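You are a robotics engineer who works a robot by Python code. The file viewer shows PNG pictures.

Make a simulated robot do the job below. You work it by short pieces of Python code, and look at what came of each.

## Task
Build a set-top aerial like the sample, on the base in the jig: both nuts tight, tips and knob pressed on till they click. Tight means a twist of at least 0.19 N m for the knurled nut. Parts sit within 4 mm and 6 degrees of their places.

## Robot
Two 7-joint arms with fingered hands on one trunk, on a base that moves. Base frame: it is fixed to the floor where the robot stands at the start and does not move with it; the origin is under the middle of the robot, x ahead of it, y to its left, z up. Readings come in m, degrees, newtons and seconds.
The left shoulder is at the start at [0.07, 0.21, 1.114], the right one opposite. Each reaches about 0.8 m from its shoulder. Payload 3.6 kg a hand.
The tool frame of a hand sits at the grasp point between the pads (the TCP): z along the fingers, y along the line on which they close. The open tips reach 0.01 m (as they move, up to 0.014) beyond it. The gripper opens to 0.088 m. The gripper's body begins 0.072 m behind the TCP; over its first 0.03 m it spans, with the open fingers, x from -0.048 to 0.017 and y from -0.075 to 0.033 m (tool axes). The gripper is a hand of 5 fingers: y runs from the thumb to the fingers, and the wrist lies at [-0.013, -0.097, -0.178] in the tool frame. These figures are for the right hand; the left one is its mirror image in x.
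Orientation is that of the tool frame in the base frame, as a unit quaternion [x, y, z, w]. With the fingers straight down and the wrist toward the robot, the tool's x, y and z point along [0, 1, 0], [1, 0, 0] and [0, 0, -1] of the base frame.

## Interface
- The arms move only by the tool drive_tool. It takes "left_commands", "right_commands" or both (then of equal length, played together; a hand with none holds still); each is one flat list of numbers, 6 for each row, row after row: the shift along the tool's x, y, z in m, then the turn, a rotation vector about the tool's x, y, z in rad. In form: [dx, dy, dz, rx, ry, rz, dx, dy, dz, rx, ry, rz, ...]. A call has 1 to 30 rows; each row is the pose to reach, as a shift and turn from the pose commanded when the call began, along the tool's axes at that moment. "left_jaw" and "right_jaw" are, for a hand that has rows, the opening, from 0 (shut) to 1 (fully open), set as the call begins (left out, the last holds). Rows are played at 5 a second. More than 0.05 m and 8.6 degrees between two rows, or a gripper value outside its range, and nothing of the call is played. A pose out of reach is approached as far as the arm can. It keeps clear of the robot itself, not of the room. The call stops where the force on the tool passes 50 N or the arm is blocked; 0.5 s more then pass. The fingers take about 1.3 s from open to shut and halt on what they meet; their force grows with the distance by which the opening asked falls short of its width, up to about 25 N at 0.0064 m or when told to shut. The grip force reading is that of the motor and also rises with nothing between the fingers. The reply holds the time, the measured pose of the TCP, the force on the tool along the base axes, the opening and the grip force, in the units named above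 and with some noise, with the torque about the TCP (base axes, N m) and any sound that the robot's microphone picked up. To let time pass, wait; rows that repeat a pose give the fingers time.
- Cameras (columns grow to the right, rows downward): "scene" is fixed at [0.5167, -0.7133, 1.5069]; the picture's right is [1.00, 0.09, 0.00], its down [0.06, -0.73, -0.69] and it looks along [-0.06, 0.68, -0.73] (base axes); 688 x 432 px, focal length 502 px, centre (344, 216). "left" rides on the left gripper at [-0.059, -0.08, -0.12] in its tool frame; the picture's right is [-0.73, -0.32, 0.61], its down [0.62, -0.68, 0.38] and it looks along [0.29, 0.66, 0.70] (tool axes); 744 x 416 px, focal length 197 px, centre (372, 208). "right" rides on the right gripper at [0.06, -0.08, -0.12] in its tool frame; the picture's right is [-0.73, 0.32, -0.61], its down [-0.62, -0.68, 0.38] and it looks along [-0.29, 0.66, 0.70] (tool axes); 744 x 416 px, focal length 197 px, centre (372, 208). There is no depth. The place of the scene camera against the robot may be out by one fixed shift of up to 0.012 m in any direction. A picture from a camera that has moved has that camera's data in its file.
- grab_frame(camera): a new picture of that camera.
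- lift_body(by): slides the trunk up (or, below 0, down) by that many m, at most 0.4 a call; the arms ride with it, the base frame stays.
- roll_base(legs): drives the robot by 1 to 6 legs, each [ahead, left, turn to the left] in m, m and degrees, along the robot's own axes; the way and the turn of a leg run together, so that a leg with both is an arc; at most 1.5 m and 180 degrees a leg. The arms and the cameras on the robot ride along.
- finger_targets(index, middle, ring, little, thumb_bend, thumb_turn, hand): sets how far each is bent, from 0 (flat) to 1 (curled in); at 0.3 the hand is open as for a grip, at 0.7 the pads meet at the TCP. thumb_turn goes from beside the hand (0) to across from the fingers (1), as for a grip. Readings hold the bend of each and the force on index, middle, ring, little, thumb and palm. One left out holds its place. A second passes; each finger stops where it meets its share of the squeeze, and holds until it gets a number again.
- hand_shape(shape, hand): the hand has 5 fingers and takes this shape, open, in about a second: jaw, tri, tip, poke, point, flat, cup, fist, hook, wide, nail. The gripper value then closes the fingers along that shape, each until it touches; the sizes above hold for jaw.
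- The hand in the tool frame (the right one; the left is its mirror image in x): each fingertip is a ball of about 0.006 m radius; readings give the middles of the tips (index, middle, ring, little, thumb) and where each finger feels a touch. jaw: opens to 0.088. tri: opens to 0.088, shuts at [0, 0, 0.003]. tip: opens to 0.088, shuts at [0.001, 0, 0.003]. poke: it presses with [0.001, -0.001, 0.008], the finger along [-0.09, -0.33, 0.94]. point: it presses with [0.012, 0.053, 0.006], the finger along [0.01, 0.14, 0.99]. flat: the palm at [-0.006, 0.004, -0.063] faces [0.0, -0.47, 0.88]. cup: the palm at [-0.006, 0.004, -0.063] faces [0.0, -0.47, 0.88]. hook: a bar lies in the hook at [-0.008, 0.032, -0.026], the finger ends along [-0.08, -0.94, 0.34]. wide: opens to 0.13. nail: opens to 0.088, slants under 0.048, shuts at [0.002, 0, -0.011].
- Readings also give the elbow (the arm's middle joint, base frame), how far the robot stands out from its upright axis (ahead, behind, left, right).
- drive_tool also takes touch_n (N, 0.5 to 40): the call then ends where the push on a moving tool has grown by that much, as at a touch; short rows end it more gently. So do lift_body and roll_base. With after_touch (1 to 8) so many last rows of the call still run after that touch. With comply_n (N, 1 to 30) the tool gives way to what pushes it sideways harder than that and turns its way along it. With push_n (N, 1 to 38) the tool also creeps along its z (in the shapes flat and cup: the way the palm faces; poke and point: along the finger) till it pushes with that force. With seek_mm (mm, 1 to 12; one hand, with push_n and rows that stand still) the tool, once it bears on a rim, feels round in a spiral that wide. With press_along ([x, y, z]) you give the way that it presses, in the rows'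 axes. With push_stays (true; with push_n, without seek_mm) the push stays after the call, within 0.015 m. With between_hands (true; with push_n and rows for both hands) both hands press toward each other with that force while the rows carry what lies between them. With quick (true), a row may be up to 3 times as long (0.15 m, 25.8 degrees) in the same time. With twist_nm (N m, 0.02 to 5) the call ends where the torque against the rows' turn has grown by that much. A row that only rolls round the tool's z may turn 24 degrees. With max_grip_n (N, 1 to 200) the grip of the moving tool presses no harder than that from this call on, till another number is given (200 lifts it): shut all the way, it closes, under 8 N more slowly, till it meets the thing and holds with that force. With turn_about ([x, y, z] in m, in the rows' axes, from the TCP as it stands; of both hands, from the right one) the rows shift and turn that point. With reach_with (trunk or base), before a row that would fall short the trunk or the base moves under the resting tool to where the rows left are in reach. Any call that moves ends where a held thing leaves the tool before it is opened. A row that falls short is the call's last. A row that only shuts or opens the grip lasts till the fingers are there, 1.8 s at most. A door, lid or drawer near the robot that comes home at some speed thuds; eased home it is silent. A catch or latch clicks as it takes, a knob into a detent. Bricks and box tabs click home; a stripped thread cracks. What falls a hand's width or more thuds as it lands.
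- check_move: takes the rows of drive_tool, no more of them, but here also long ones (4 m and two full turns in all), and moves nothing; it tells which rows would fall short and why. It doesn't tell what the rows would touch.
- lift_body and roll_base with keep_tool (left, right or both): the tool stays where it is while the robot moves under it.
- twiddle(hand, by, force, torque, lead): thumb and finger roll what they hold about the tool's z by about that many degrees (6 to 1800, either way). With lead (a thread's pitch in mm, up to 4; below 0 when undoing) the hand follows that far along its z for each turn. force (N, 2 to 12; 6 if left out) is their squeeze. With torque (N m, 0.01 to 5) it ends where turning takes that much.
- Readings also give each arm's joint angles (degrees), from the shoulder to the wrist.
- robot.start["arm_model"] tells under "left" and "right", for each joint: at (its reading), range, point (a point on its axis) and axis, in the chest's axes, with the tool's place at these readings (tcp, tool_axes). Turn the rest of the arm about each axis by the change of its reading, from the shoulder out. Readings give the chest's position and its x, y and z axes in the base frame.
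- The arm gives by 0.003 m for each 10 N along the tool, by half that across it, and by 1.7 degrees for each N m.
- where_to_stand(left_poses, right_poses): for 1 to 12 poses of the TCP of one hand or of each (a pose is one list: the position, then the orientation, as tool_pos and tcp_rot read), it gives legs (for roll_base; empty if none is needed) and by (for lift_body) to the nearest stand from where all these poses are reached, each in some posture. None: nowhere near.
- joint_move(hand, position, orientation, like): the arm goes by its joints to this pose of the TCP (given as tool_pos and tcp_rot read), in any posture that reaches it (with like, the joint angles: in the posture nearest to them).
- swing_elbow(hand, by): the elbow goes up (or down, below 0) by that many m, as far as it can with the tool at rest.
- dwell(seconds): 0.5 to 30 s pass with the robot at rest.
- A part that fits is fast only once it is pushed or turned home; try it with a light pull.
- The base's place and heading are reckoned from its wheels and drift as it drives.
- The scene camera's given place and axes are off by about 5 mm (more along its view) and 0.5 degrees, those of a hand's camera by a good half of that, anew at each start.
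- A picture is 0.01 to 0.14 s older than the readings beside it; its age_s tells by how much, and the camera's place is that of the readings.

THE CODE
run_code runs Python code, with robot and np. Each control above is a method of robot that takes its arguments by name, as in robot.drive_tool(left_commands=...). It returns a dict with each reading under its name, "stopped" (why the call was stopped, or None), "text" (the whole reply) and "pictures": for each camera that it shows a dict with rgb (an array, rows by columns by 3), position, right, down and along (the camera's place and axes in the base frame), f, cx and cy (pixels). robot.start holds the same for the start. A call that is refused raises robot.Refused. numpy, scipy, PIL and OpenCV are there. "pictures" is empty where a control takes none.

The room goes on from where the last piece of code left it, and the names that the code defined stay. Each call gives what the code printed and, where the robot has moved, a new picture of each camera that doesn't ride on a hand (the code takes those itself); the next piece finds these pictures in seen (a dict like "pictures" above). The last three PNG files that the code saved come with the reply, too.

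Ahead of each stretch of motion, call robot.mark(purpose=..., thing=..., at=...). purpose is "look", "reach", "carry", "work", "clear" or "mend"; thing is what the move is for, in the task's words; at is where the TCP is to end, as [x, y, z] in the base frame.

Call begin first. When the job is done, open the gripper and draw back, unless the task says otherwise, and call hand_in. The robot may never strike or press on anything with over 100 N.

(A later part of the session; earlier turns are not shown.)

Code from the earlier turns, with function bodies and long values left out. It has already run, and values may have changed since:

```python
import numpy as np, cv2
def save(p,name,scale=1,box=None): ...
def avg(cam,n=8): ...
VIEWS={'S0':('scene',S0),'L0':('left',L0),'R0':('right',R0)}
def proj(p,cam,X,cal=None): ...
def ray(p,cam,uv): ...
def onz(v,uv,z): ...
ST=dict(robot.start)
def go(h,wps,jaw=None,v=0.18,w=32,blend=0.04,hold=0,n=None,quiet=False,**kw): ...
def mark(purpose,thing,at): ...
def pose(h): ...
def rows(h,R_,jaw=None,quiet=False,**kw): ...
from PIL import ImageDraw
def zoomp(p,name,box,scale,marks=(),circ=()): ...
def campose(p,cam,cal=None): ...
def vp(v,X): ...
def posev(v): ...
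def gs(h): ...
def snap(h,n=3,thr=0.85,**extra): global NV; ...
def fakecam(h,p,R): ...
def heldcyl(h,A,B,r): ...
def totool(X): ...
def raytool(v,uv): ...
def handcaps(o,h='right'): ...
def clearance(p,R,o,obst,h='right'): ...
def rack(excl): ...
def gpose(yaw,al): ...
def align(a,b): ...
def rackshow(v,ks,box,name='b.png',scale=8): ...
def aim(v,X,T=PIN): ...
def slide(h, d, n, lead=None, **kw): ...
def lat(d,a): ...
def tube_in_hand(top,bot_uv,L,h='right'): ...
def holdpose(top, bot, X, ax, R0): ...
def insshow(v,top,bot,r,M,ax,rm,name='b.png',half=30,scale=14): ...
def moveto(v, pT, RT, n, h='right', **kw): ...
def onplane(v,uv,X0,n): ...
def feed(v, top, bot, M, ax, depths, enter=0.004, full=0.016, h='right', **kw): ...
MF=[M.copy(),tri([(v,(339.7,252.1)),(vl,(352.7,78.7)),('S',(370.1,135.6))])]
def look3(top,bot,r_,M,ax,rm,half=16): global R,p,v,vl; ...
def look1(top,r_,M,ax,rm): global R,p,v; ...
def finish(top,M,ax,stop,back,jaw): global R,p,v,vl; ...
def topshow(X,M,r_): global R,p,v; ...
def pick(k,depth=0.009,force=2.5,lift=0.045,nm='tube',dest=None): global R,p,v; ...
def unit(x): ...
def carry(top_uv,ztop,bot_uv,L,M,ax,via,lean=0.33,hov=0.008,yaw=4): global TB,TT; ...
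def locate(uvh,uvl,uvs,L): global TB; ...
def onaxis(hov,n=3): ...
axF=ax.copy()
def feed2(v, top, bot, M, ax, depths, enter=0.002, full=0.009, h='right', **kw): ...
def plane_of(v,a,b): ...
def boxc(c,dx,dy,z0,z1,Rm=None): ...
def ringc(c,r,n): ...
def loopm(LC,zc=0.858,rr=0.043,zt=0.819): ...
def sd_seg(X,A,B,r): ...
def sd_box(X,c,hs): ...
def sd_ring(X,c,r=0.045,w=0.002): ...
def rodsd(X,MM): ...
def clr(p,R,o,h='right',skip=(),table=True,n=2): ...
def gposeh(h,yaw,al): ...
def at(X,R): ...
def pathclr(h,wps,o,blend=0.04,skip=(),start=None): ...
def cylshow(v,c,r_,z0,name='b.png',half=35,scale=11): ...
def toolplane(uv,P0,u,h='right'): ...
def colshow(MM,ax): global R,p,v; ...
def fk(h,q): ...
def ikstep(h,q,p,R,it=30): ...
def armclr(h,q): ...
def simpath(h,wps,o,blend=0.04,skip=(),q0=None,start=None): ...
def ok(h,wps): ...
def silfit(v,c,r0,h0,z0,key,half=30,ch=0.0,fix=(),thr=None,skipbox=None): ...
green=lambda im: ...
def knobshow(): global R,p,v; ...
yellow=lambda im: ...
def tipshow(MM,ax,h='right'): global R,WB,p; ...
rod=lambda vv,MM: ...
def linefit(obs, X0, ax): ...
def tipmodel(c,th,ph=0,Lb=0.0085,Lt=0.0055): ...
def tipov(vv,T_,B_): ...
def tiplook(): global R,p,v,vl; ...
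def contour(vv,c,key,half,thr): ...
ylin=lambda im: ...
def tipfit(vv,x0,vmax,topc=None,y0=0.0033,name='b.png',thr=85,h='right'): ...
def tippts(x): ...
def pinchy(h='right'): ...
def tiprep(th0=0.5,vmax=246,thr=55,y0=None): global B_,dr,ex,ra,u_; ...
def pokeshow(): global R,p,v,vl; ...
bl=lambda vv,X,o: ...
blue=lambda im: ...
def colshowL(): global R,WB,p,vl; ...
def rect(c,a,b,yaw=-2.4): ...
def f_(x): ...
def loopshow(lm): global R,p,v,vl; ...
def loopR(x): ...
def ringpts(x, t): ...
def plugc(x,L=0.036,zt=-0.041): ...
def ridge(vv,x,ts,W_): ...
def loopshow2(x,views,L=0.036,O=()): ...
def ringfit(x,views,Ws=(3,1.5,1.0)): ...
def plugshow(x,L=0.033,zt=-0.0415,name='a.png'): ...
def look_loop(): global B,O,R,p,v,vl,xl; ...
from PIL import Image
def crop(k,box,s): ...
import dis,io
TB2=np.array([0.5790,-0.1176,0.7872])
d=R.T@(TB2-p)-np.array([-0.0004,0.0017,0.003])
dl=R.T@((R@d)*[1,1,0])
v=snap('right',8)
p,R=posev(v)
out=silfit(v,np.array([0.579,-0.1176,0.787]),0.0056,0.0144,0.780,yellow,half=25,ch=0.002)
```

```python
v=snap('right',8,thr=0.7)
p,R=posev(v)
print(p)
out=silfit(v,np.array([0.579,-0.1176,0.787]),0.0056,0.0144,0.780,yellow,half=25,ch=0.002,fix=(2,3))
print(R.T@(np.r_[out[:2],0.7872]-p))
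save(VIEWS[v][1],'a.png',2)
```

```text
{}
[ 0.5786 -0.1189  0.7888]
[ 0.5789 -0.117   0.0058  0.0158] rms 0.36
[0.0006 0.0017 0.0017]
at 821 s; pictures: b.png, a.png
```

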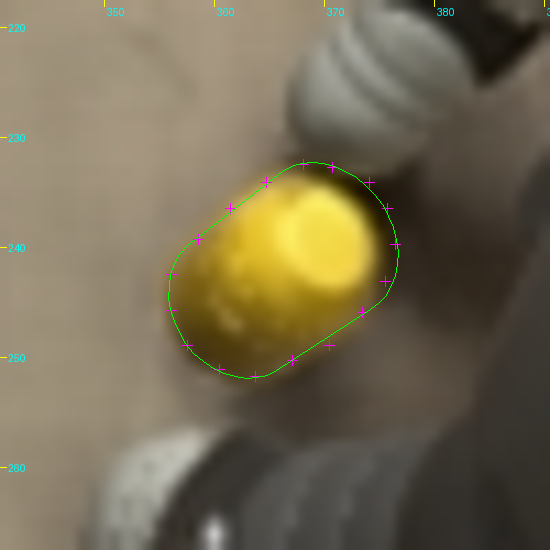

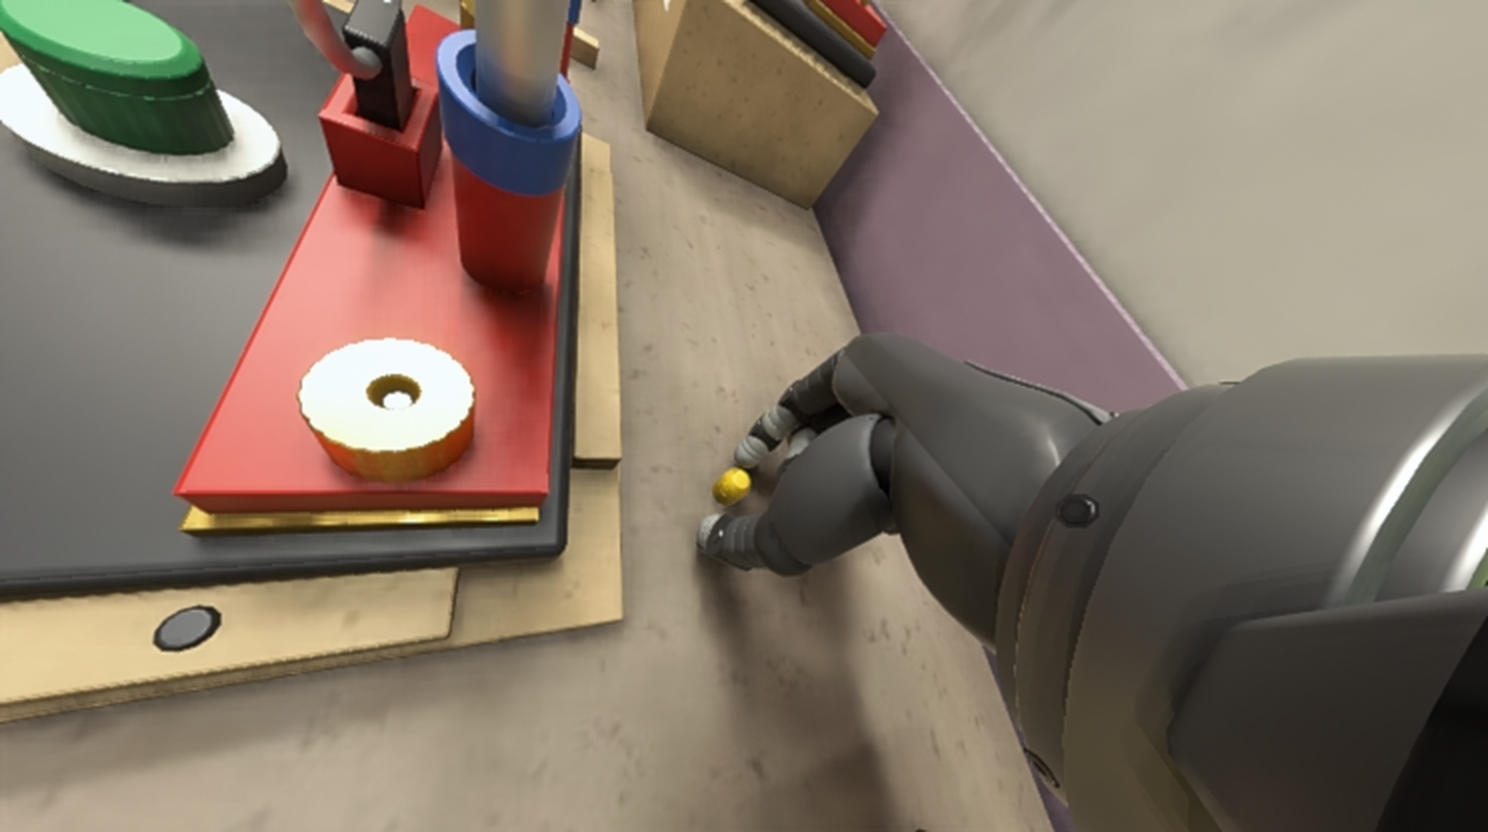

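```python
from scipy.optimize import least_squares
prs=[((228,527),(177,492),0.8186),((528,520),(545,492),0.8186),((400,440),(393,390),0.831),((231,637),(188,627),0.793),((338,203),(321,114),0.8346),((598,486),(617,467),0.786),((636,158),(647,130),0.78)]
Xs_=[onz('R302',(a[0]/2-0.25,a[1]/2-0.25),z) for a,b,z in prs]
print(np.round(Xs_,4))
f_=lambda d: np.concatenate([np.array(vp(v,X-d))-(np.array(b)/2-0.25) for X,(a,b,z) in zip(Xs_,prs)])
s_=least_squares(f_,np.zeros(3),x_scale=1e-3); print(s_.x*1000, np.round(s_.fun,1))
pc=p+s_.x; print(pc, R.T@(TB2-pc))
```

```text
[[ 0.4524 -0.1263  0.8186]
 [ 0.5067 -0.1288  0.8186]
 [ 0.4786 -0.1114  0.831 ]
 [ 0.4496 -0.1444  0.793 ]
 [ 0.4568 -0.0422  0.8346]
 [ 0.5333 -0.108   0.786 ]
 [ 0.572   0.1469  0.78  ]]
[-0.6974 -0.8341  0.5875] [-0.3 -1.4  0.3  0.3  0.4 -0.4 -1.   1.   0.5  2.3  0.4 -1.5  0.7 -1.1]
[ 0.5779 -0.1197  0.7893] [0.     0.0024 0.0022]
at 821 s; pictures: none, as the robot has not moved
```

```python
r=rows('right',[[0,0,0,0,0,0]],jaw=0.0,max_grip_n=2.8)
gs('right')
v=snap('right',8)
zoomp(VIEWS[v][1],'b.png',(338,218,390,262),18)
```

```text
right t 822.4 p [ 0.5776 -0.1177  0.7901] rd-p [0.7 0.5 1.3] yaw,rx,ry [55.15  4.92  6.47] F [0.4, -0.1, 0.2] T [0.0, 0.04, 0.0] open 0.0049 grip 3.2 [3.9, 0.0, 0.0, 0.0, 3.9, 0.1] q [83.0, 38.0, -105.7, 78.3, 113.4, -36.2, -26.7]
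  > right joints allow a turn about the tool's z of: [10.0, -50.0]
t 822.4 F [0.4, -0.1, 0.2] mean [-0.06, -0.1, 0.18] T [0.0, 0.04, 0.0] open 0.0049 grip 3.2 [3.9, 0.0, 0.0, 0.0, 3.9, 0.1] [[0.0002, 0.0098, 0.004], [-0.0066, -0.0025, -0.0429], [-0.0003, -0.0103, 0.0028]] [[0.0009, 0.0061, 0.0041], None, None, None, [-0.0006, -0.0058, 0.0026]]
{'scrN': 0.87}
loc R305 dv [ 0.2  0.7 -0.1] [-0.01  0.   -0.01] res [0. 0.] tcp [ 0.5778 -0.1184  0.79  ]
at 822 s; pictures: scene, b.png
```

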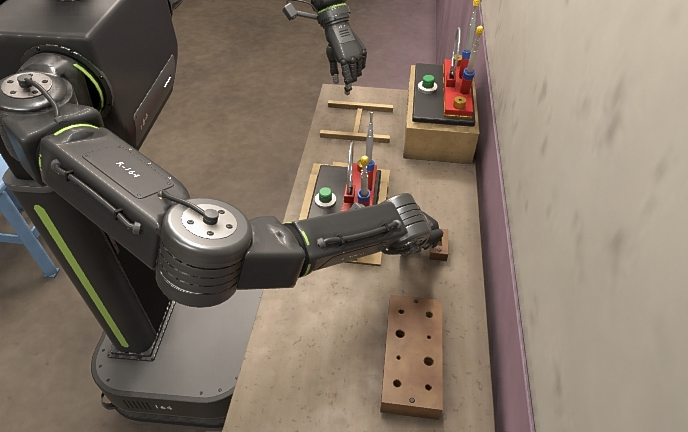

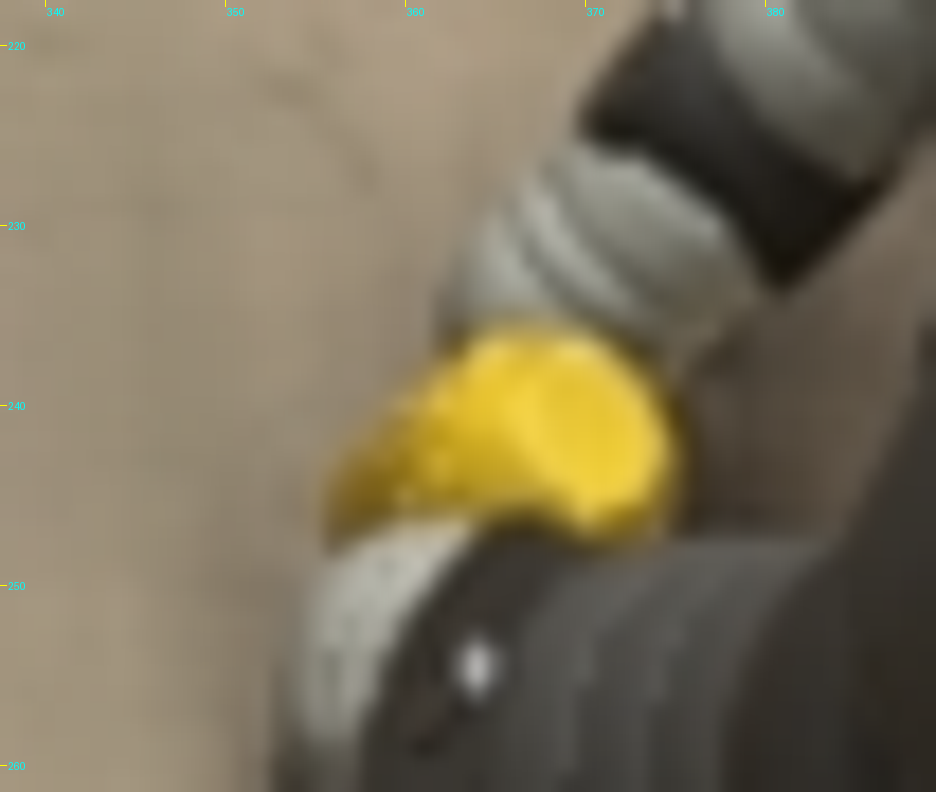

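```python
s=io.StringIO(); dis.dis(tipfit,file=s)
def toks(f):
    s=io.StringIO(); dis.dis(f,file=s)
    return ' '.join([l[l.find('(')+1:l.rfind(')')] if '(' in l else l.split()[-1] for l in s.getvalue().splitlines() if l.strip() and any(k in l for k in ['LOAD','STORE','BINARY','COMPARE','CALL','JUMP','RETURN','UNARY'])])
print(toks(tipfit)); print(); print(toks(tippts)); print(); print(toks(tiprep)); print(); print(toks(linefit)); print(); print(toks(holdpose))
y0=pinchy(); print(y0)
B_,u_=tipfit(v,[0.0005,y0,0.0105,0.14,0],245.5,y0=y0,name='a.png',thr=55)
print(B_,u_, 'vertical in tool',R.T@np.array([0,0,-1.]))
```

```text
h toolcam + NULL h 1 VIEWS '_t' STORE_SUBSCR contour + NULL vv, h 'right' bool(==) to L1 368 to L2 376 240 ylin 18 thr 5 C C C None None 1 BINARY_SUBSCR vmax < BINARY_SUBSCR C C topc y0 <code object f_ at 0x55ee7ffce870, file "code255", line 12> f_ np array + NULL|self (0.0001, 0.0001, 0.0001, 0.01, 0.01) 1 st least_squares + NULL f_ x0 st 'soft_l1' 0.5 f_ st <code object <lambda> at 0x7f0dfc45c370, file "code255", line 18> ('x_scale', 'loss', 'f_scale', 'jac') 6 s_ tippts + NULL s_ x 1 B, u X cv2 convexHull + NULL|self np array + NULL|self vp + NULL '_t' X 2 np float32 2 1 None None 0 None None BINARY_SUBSCR H zoomp + NULL VIEWS vv BINARY_SUBSCR 1 BINARY_SUBSCR name, h 'right' bool(==) to L3 (338, 224, 386, 262) to L4 (358, 224, 406, 262) 20 C None None 4 BINARY_SUBSCR np vstack + NULL|self H, H None 1 BINARY_SLICE 1 vp + NULL '_t' circle3 + NULL B 0.0146 u * - 0.0036 u 3 2 vp + NULL '_t' circle3 + NULL B 0.008 u * - 0.0056 u 3 2 6 print + NULL vv 'B' np round + NULL|self B 1000 * 1 2 'tilt x,y' np round + NULL|self np degrees + NULL|self s_ x 3 None BINARY_SLICE 1 1 2 'rms' np sqrt + NULL|self np mean + NULL|self s_ fun 2 ** 1 1 round + NULL|self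 2 1 7 B, u RETURN_VALUE tippts + NULL x 1 B, u X cv2 convexHull + NULL|self np array + NULL|self vp + NULL '_t' X 2 np float32 2 1 H C a b a, b cv2 pointPolygonTest + NULL|self H float + NULL a 1 float + NULL b 1 True 3 to L2 e a b topc to L5 e list + NULL 3 vp + NULL '_t' B 0.0146 u * - 2 topc - * 1 += e np r_ e, B 1 BINARY_SUBSCR u 1 BINARY_SUBSCR B 2 BINARY_SUBSCR 0.003 - * - y0 - 0.0004 / x 3 BINARY_SUBSCR 0.03 / BINARY_SUBSCR RETURN_VALUE b a np array + NULL|self np eye + NULL|self 5 1 e e f_ x, e st * + 1 f_ x, e st * - 1 - 2 st * e @ / to L2 e 1 T RETURN_VALUE e

Rot from_rotvec + NULL|self x 3 BINARY_SUBSCR x 4 BINARY_SUBSCR 0 1 apply + NULL|self (0, 0, 1.0) 1 u np array + NULL|self x None 3 BINARY_SLICE 1 B B, u np vstack + NULL|self ((0, 0.0059), (0.008, 0.0059), (0.0115, 0.006), (0.0135, 0.005), (0.0148, 0.0034)) s r_ s, r_ circle3 + NULL B, u s * - r_, u 3 to L2 r_ s 1 RETURN_VALUE r_ s

y0 to L1 pinchy + NULL 0 to L2 y0 y0 tipfit + NULL v 0.0045 y0 0.011 0 th0 vmax None y0 'a.png' thr ('y0', 'name', 'thr') 7 B_ u_ p R B_ @ + Wb unit + NULL Wb MN 0 BINARY_SUBSCR - 1 ra R T ra UNARY_NEGATIVE @ dr unit + NULL np cross + NULL|self (0, 1.0, 0) dr 2 1 ex np array + NULL|self 0 y0 0.0034 1 Pn print + NULL 'y0' round + NULL y0 1000 * 1 2 'depth' round + NULL MN 4 BINARY_SUBSCR Wb - axN @ 1000 * 1 2 'lat' np round + NULL|self lat + NULL Wb MN 4 BINARY_SUBSCR - axN 2 1000 * 1 2 'rel tilt' round + NULL np degrees + NULL|self np arcsin + NULL|self u_ ex @ 1 1 1 2 'h' round + NULL B_ Pn - u_ @ 1000 * 1 2 'pinch off rod axis' round + NULL Pn B_ - ex @ 1000 * 1 2 12 None

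A b obs vv, uv VIEWS vv BINARY_SUBSCR cam, P ray + NULL P, cam uv 3 o, d unit + NULL np cross + NULL|self d, ax 2 1 n, A append + NULL|self n 1 b append + NULL|self n, o X0 - @ 1 to L1 A append + NULL|self ax 1 b append + NULL|self 0 1 np linalg lstsq + NULL|self np array + NULL|self A 1 np array + NULL|self b 1 None ('rcond',) 3 0 BINARY_SUBSCR s print + NULL 'shift' np round + NULL|self s 1000 * 2 2 'res' np round + NULL|self np array + NULL|self A 1 s @ b - 1000 * 2 2 4 X0, s + RETURN_VALUE

R0, top bot - @ u align + NULL u, ax 2 R0 @ R np array + NULL|self X 1 R, bot @ - R RETURN_VALUE
0.0017500000000000003
R305 B [-2.5  1.7 11.4] tilt x,y [ -0.1 -10. ] rms 0.2
[-0.0025  0.0017  0.0114] [-0.1733  0.0013  0.9849] vertical in tool [-0.1406 -0.0054  0.9901]
at 822 s; pictures: a.png
```

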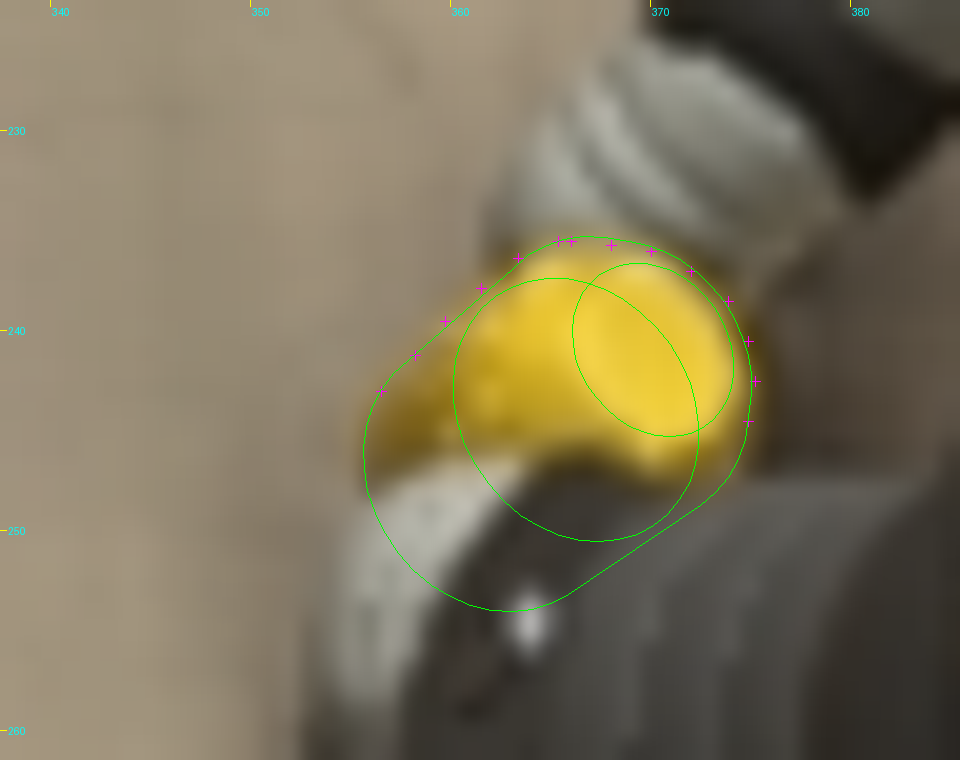

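```python
Bt=np.array([-0.002,0.0012,0.0106]); ut=unit(np.array([-0.155,0.0,0.988])); Tt=Bt-0.0146*ut
p,R=pose('right')
for yw in [30,45,55]:
    pH,RH=holdpose(Tt,Bt,MF[4]+0.012*axF,axF,gpose(yw,0))
    wps=[(p+[0,0,0.05],R),(np.array([0.582,-0.10,0.95]),R),(np.array([0.56,-0.02,1.02]),RH),(pH+0.022*axF,RH),(pH,RH)]
    print(yw,np.round(pH,4),np.round(RH[:,2],3)); simpath('right',wps,0.012,blend=0.03)
    print(ok('right',wps[-2:]))
print(np.array(ST['left_tool_pos']) if 'left_tool_pos' in ST else pose('left')[0])
```

```text
30 [0.4972 0.0427 0.9923] [-0.077 -0.108 -0.991]
[(11.0, 'holder', 'ring', 0), (13.0, 'rodF', 'th', 1000), (24.0, 'table', '', 0), (26.0, 'tipN', 'cam', 230), (30.0, 'jig', 'th', 0), (32.0, 'holder', 'idx', 90)]
q [ 123.   14. -116.  101.   92.  -54.   58.] elbow [ 0.332 -0.257  1.266]
every row is in reach
45 [0.4973 0.0424 0.9924] [-0.109 -0.131 -0.985]
[(11.0, 'holder', 'ring', 0), (13.0, 'rodF', 'th', 1000), (24.0, 'table', '', 0), (26.0, 'tipN', 'cam', 230), (30.0, 'jig', 'th', 0), (32.0, 'holder', 'idx', 90)]
q [ 119.   17. -112.   97.  100.  -52.   35.] elbow [ 0.34  -0.27   1.247]
every row is in reach
55 [0.4974 0.0422 0.9924] [-0.126 -0.15  -0.981]
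[(11.0, 'holder', 'ring', 0), (13.0, 'rodF', 'th', 1000), (24.0, 'table', '', 0), (26.0, 'tipN', 'cam', 230), (30.0, 'jig', 'th', 0), (32.0, 'holder', 'idx', 90)]
q [ 116.   18. -109.   93.  106.  -54.   19.] elbow [ 0.346 -0.275  1.231]
every row is in reach
[0.43   0.1837 0.9325]
at 822 s; pictures: scene
```

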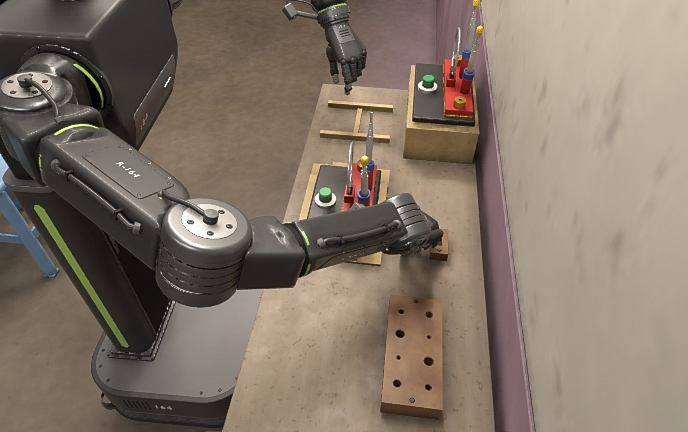

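```python
Lb=avg('left',12); Sb=avg('scene',12)
pH,RH=holdpose(Tt,Bt,MF[4]+0.011*axF,axF,gpose(45,0))
wps=[(p+[0,0,0.05],R),(np.array([0.582,-0.10,0.95]),R),(np.array([0.56,-0.02,1.02]),RH),(pH+0.022*axF,RH),(pH,RH)]
mark('carry','second tip',pH)
r=go('right',wps,v=0.13,blend=0.03)
gs('right')
v=snap('right',12)
p,R=posev(v)
y0=pinchy(); print(y0)
B_,u_=tipfit(v,[-0.002,y0,0.0108,0,-0.15],245.5,y0=y0,name='b.png',thr=55)
save(VIEWS[v][1],'a.png',2)
vl=snap('left',12,thr=0.86)
zoomp(VIEWS[vl][1],'c.png',(295,75,365,135),14)
```

```text
right t 826.9 p [0.4969 0.041  0.9885] rd-p [1.6 2.  2.4] yaw,rx,ry [43.18 -7.82  6.15] F [-0.4, -0.4, -0.1] T [0.0, 0.02, -0.02] open 0.0042 grip 2.5 [3.8, 0.0, 0.0, 0.1, 3.5, 0.1] q [120.2, 16.1, -113.6, 97.4, 100.6, -51.0, 35.5]
  > right joints allow a turn about the tool's z of: [80.0, -70.0]
t 826.9 F [-0.4, -0.4, -0.1] mean [-0.06, -0.1, 0.18] T [0.0, 0.02, -0.02] open 0.0042 grip 2.5 [3.8, 0.0, 0.0, 0.1, 3.5, 0.1] [[0.0, 0.0088, 0.0039], [-0.0068, -0.0028, -0.045], [-0.0003, -0.0109, 0.0024]] [[0.0, 0.0062, 0.0038], None, None, None, [-0.0011, -0.0054, 0.0033]]
{'scrF': 0.92, 'lscr': 0.93, 'lscr2': 0.95}
loc R306 dv [ 0.5 -0.5 -0.1] [ 0.03  0.04 -0.02] res [-0.1 -0.1  0.1 -0.2  0.2  0.2] tcp [0.4974 0.0414 0.9891]
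0.0014750000000000002
R306 B [-2.3  1.5 11.7] tilt x,y [-0.1 -9.1] rms 0.1
{'scrN': 0.87, 'scrF': 0.88}
loc L307 dv [-0.3 -0.2 -0. ] [ 0.01 -0.03 -0.03] res [-0.2 -0.1  0.1  0. ] tcp [0.4312 0.1835 0.9319]
at 827 s; pictures: scene, b.png, a.png, c.png
```

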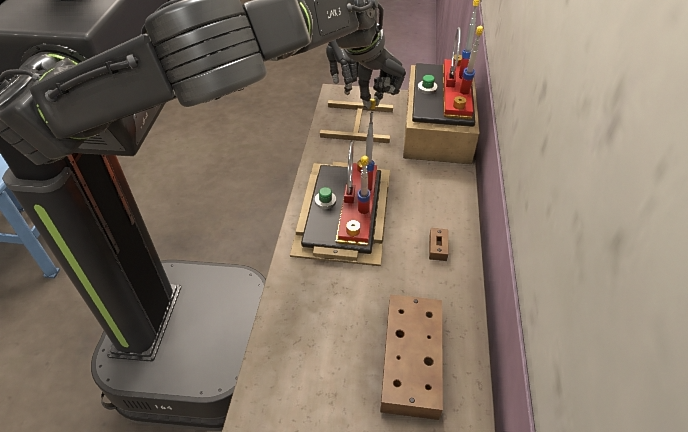

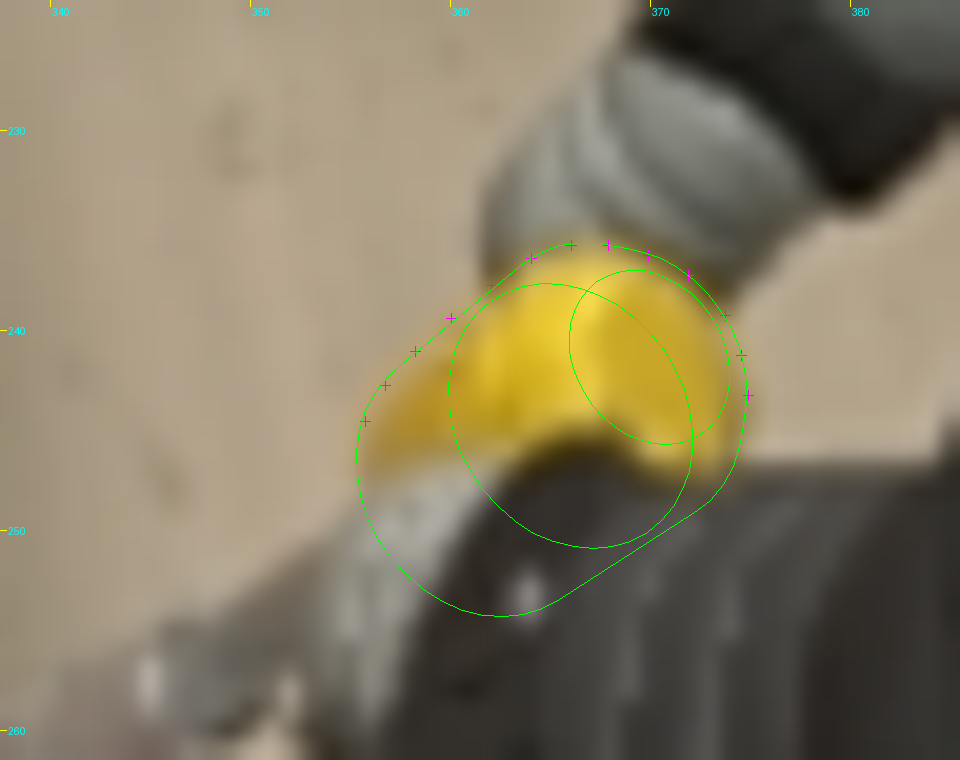

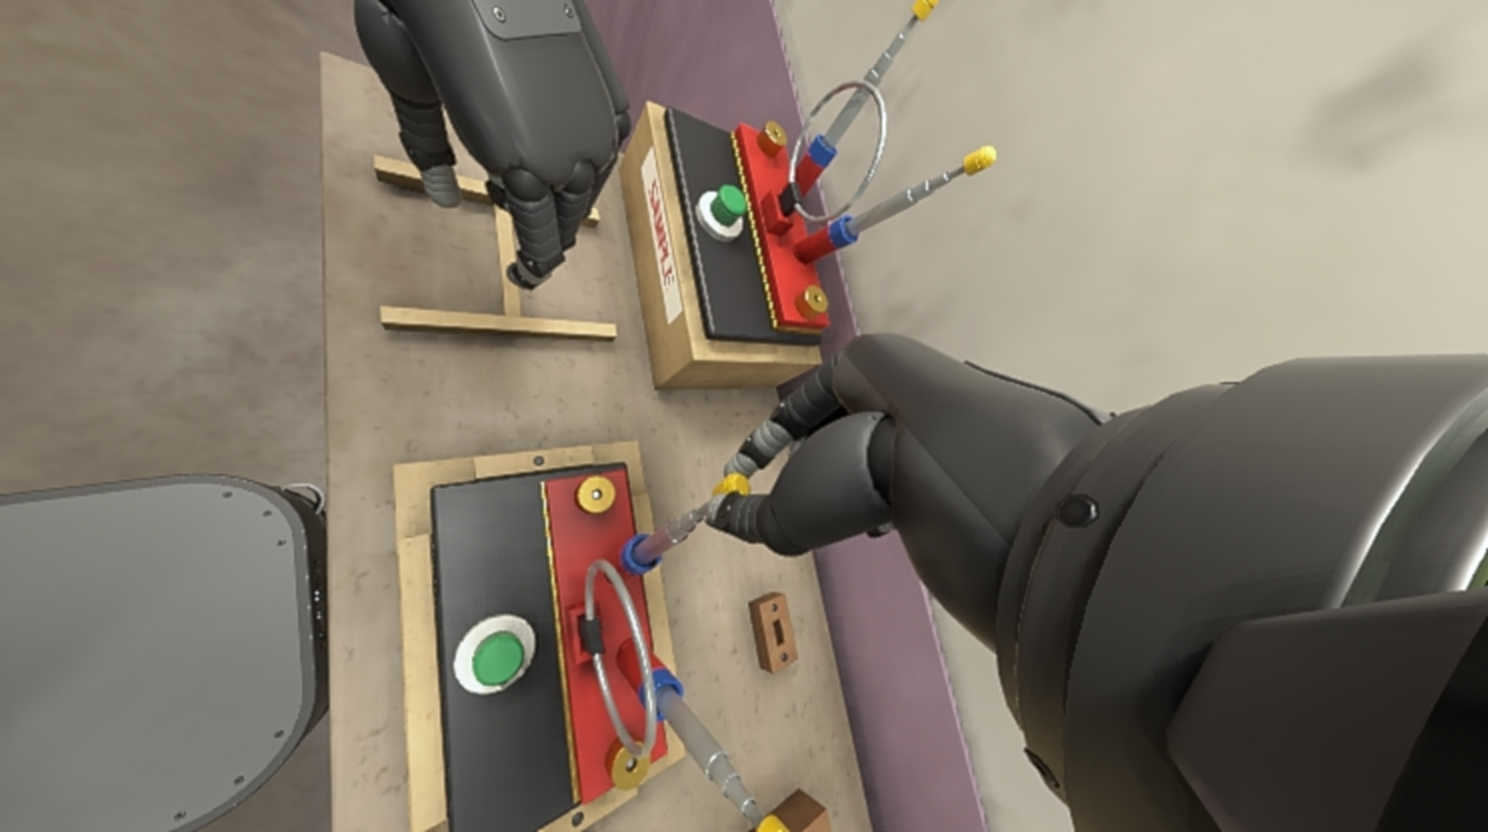

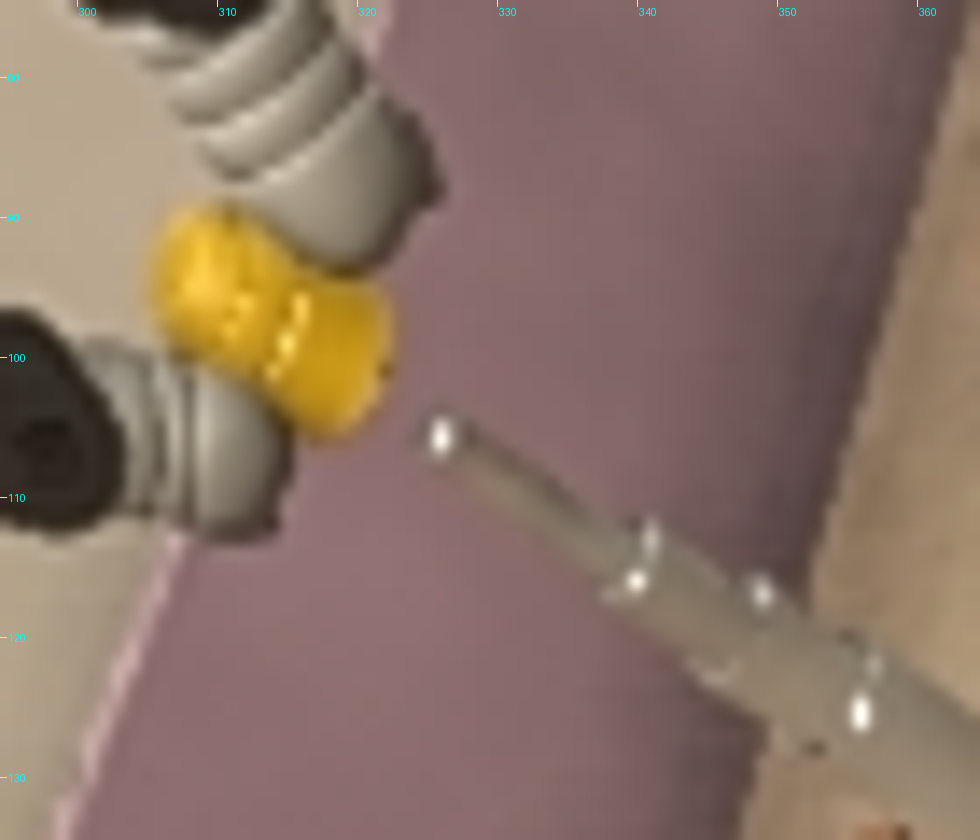

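```python
from scipy.ndimage import map_coordinates
def samp(vv,uv,key):
    im=key(VIEWS[vv][1]['rgb'].astype(float)); uv=np.asarray(uv)
    return map_coordinates(im,[uv[...,1]-OFF,uv[...,0]-OFF],order=3)
print(toks(contour)); print(toks(zoomp)[:900]); print(toks(proj))
```

```text
VIEWS vv BINARY_SUBSCR 1 BINARY_SUBSCR P int + NULL c 0 BINARY_SUBSCR half - 1 max + NULL 0 int + NULL c 1 BINARY_SUBSCR half - 1 2 y0, x0 6 s cv2 resize + NULL|self P 'rgb' BINARY_SUBSCR y0, y0 2 half * + x0, x0 2 half * + BINARY_SUBSCR astype + NULL|self np float32 1 None s, s cv2 INTER_CUBIC ('fx', 'fy', 'interpolation') 5 im key im 1 thr > astype + NULL|self np uint8 1 m cv2 findContours + NULL|self m cv2 RETR_EXTERNAL cv2 CHAIN_APPROX_NONE 3 cs, _ max + NULL cs len ('key',) 2 None None 0 None None BINARY_SUBSCR C C 0.5 + s / x0, y0 + None None 3 BINARY_SUBSCR RETURN_VALUE
zoom + NULL p, name box, scale 4 Image open + NULL|self name 1 im ImageDraw Draw im 1 d marks m m 0 BINARY_SUBSCR box 0 BINARY_SUBSCR - scale * m 1 BINARY_SUBSCR box 1 BINARY_SUBSCR - scale * y, x d line + NULL|self x 5 - y x 5 + y (255, 0, 255) ('fill',) 2 d line + NULL|self x, y 5 - x, y 5 + (255, 0, 255) ('fill',) 2 to L1 circ c c m m, m 0 BINARY_SUBSCR box 0 BINARY_SUBSCR - scale * m 1 BINARY_SUBSCR box 1 BINARY_SUBSCR - scale * to L5 pts m d line + NULL|self pts (0, 255, 0) ('fill',) 2 to L3 im save + NULL|self name 1 None m
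campose + NULL p, cam cal 3 o, R np asarray + NULL|self X 1 o - R @ q np stack + NULL|self p 'cx' BINARY_SUBSCR p 'f' BINARY_SUBSCR q (Ellipsis, 0) BINARY_SUBSCR * q (Ellipsis, 2) BINARY_SUBSCR / + p 'cy' BINARY_SUBSCR p 'f' BINARY_SUBSCR q (Ellipsis, 1) BINARY_SUBSCR * q (Ellipsis, 2) BINARY_SUBSCR / + -1 2 RETURN_VALUE
at 827 s; pictures: none, as the robot has not moved
```

```python
def rectify(vv,X0,ax,s0=-0.045,s1=0.03,tw=0.015,res=0.0001):
    cam,P=VIEWS[vv]; o,_=campose(P,cam,True) if False else (ray(P,cam,(372,208))[0],None)
    n=unit(np.cross(X0-o,ax))
    S_=np.arange(s1,s0,-res); T_=np.arange(-tw,tw,res)
    X=X0+S_[:,None,None]*ax+T_[None,:,None]*n
    uv=vp(vv,X.reshape(-1,3)).reshape(len(S_),len(T_),2)
    im=P['rgb'].astype(float)
    out=np.stack([map_coordinates(im[...,c],[uv[...,1]-0.5,uv[...,0]-0.5],order=3,mode='nearest') for c in range(3)],-1)
    return out,S_,T_,n
def rectshow(views,X0,ax,name='a.png',**kw):
    ims=[];outs=[]
    for vv in views:
        o_,S_,T_,n=rectify(vv,X0,ax,**kw); outs.append((o_,S_,T_,n))
        im=Image.fromarray(np.clip(o_*1.15,0,255).astype(np.uint8)); d=ImageDraw.Draw(im)
        for t in [-0.006,-0.002,0.002,0.006]:
            x=np.argmin(abs(T_-t))
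            for y in range(0,im.height,12): d.line([(x,y),(x,y+2)],fill=(0,255,0))
        for s in np.arange(-0.04,0.031,0.01):
            y=np.argmin(abs(S_-s)); d.line([(0,y),(25,y)],fill=(0,255,255)); d.text((2,y+1),'%d'%round(s*1000),fill=(0,255,255))
        d.text((40,2),vv+' n='+str(np.round(n,2)),fill=(255,255,255))
        ims.append(im)
    W=Image.new('RGB',(sum(i.width+6 for i in ims),ims[0].height)); x=0
    for i in ims: W.paste(i,(x,0)); x+=i.width+6
    W=W.resize((int(W.width*1.4),int(W.height*1.4)),Image.BICUBIC); W.save(name); return outs
VIEWS['S']=('scene',avg('scene',16))
outs=rectshow([v,vl,'S'],MF[4],axF)
```

```text
at 827 s; pictures: a.png
```

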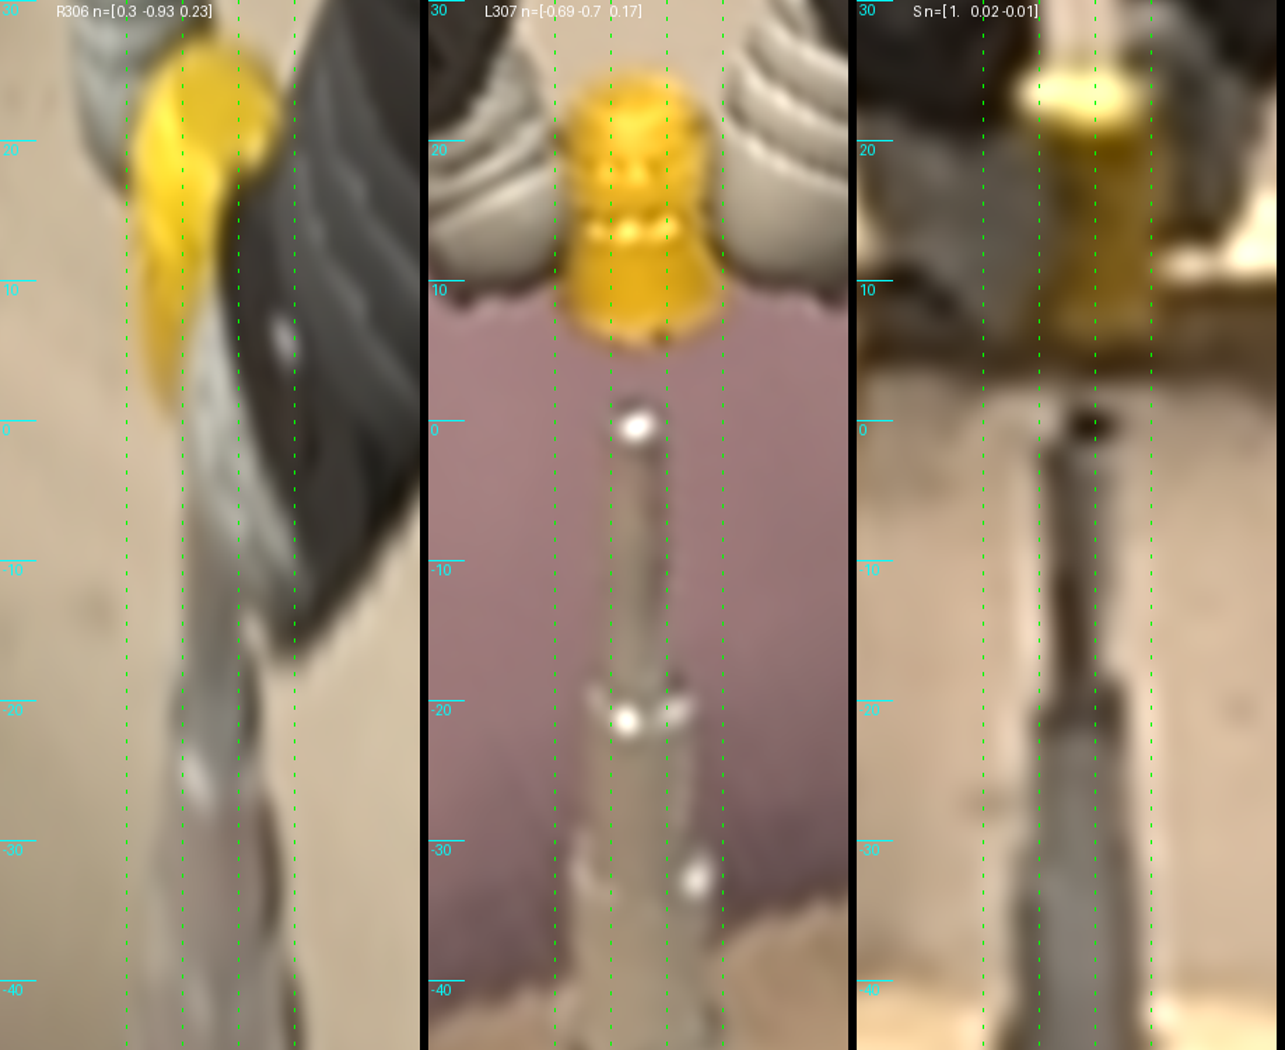

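```python
def edges(o,S_,T_,key,sa,sb,tw=0.009,side=None):
    m=(S_>=sa)&(S_<=sb); pr=key(o[m]).mean(0); k=abs(T_)<=tw
    t=T_[k]; q=pr[k]; i=np.argmax(np.convolve(q,np.ones(15)/15,'same')); res=[]
    top=np.median(q[q>q.min()+0.7*(q.max()-q.min())])
    for sg in (-1,1):
        bg=q[:8].mean() if sg<0 else q[-8:].mean(); th=(bg+top)/2; j=i
        while 0<j<len(q)-1 and q[j]>th: j+=sg
        res.append(t[j]*1000)
    return np.array(res)
gb=lambda im: im[...,1]-im[...,2]
def tipmeas(show_=True):
    global outs,B_,u_,Wb,dlt
    p,R=posev(v)
    y0=pinchy()
    B_,u_=tipfit(v,[-0.002,y0,0.0113,0,-0.15],245.5,y0=y0,name='b.png',thr=55)
    Wb=p+R@B_; sb=(Wb-MF[4])@axF
    outs=rectshow([v,vl,'S'],MF[4],axF)
    oR,S_,T_,nR=outs[0]; oL,_,_,nL=outs[1]
    print('R: tipfit t',round((Wb-MF[4])@nR*1000,2),'s',round(sb*1000,1),' predicted L t',round((Wb-MF[4])@nL*1000,2),'tilt R,L',np.round(np.degrees([(R@u_)@nR,(R@u_)@nL]),1))
    for sa in (-0.016,-0.012,-0.008): print(' R rod',sa,np.round(edges(oR,S_,T_,lambda im:-im.sum(-1),sa,sa+0.003,0.005),2))
    for sa in (-0.016,-0.011,-0.006): e=edges(oL,S_,T_,gb,sa,sa+0.004,0.005); print(' L rod',sa,np.round(e,2),round(e.mean(),2))
    for ds in (-0.001,0.0005,0.002,0.010,0.012): e=edges(oL,S_,T_,ylin,sb+ds,sb+ds+0.0012,0.0095); print(' L tip',ds,np.round(e,2),round(e.mean(),2))
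tipmeas()
```

```text
R306 B [-2.3  1.5 11.7] tilt x,y [-0.1 -9.1] rms 0.1
R: tipfit t 0.21 s 7.5  predicted L t -0.24 tilt R,L [ 0.5 -0. ]
 R rod -0.016 [5. 5.]
 R rod -0.012 [5. 5.]
 R rod -0.008 [5. 5.]
 L rod -0.016 [-2.8  1.9] -0.45
 L rod -0.011 [-2.8  1.9] -0.45
 L rod -0.006 [-2.8  2. ] -0.4
 L tip -0.001 [-4.3  4.6] 0.15
 L tip 0.0005 [-4.8  5.3] 0.25
 L tip 0.002 [-5.   5.6] 0.3
 L tip 0.01 [-4.9  4.6] -0.15
 L tip 0.012 [-5.   4.6] -0.2
at 827 s; pictures: b.png, a.png
```

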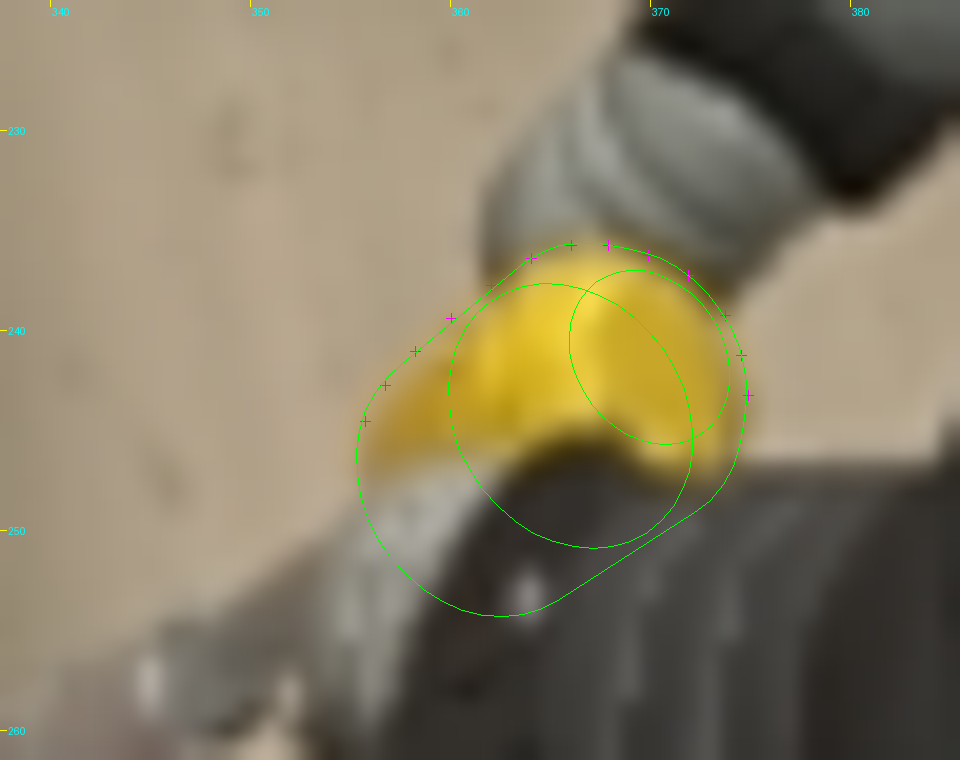

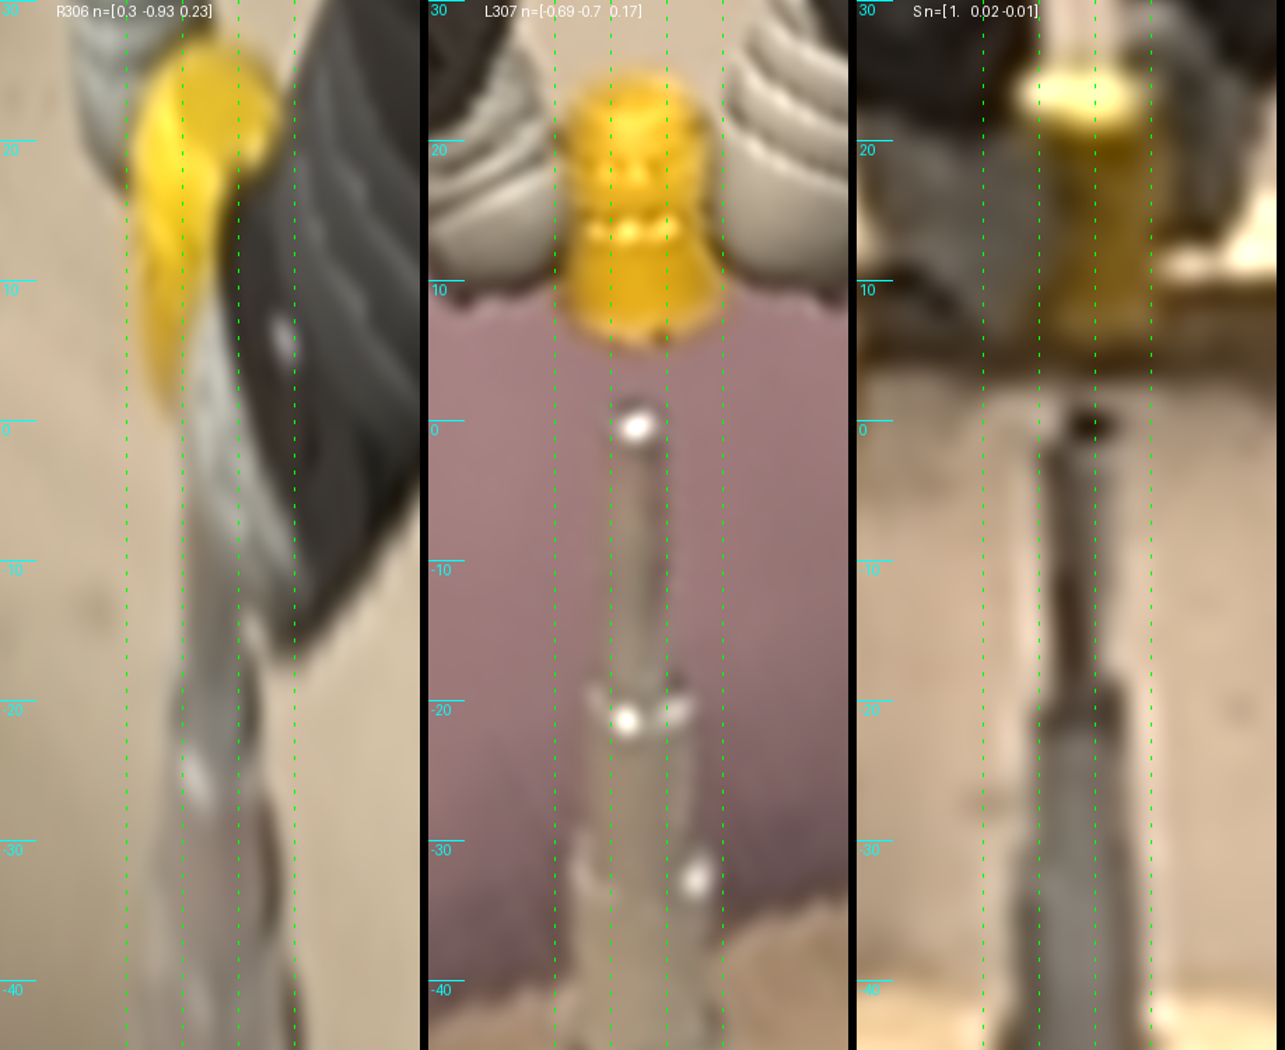

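```python
e2=np.array([0,0.97,-0.24]); e1=np.array([1.,0,0])
p,R=posev(v)
cor_=0.0003*e1+0.00015*e2
dW=cor_-0.0058*axF
mark('carry','second tip',p+dW)
r=slide('right',R.T@dW,4,lead=R.T@cor_,touch_n=2.5)
def look_tip():
    global v,vl,p,R
    v=snap('right',12); p,R=posev(v)
    VIEWS['Lc']=('left',dict(avg('left',12),dv=VIEWS['L307'][1]['dv'])); vl='Lc'
    VIEWS['S']=('scene',avg('scene',12))
    tipmeas()
look_tip()
```

```text
right t 827.9 p [0.4969 0.0414 0.9853] rd-p [1.2 0.1 1.5] yaw,rx,ry [43.17 -7.79  6.16] F [0.7, 0.4, -0.1] T [-0.03, -0.04, 0.0] open 0.0042 grip 2.8 [3.9, 0.0, 0.1, 0.1, 3.5, 0.1] q [120.8, 15.9, -114.8, 97.8, 101.0, -49.8, 35.5]
  > right joints allow a turn about the tool's z of: [80.0, -70.0]
{'scrF': 0.92, 'lscr': 0.91, 'lscr2': 0.93}
loc R308 dv [ 0.5  0.8 -0.1] [-0.03  0.03 -0.07] res [-0.1  0.3  0.1 -0.4  0.2  0.2] tcp [0.4973 0.0404 0.9855]
R308 B [-2.3  1.4 11.6] tilt x,y [-0.1 -9. ] rms 0.09
R: tipfit t 0.33 s 3.8  predicted L t 0.03 tilt R,L [0.4 0. ]
 R rod -0.016 [5. 5.]
 R rod -0.012 [5. 5.]
 R rod -0.008 [5. 5.]
 L rod -0.016 [-2.9  2.1] -0.4
 L rod -0.011 [-2.8  2.1] -0.35
 L rod -0.006 [-2.8  2. ] -0.4
 L tip -0.001 [-4.2  5.5] 0.65
 L tip 0.0005 [-4.6  6. ] 0.7
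 L tip 0.002 [-4.6  6. ] 0.7
 L tip 0.01 [-4.7  5.1] 0.2
 L tip 0.012 [-4.7  5. ] 0.15
at 828 s; pictures: scene, b.png, a.png
```

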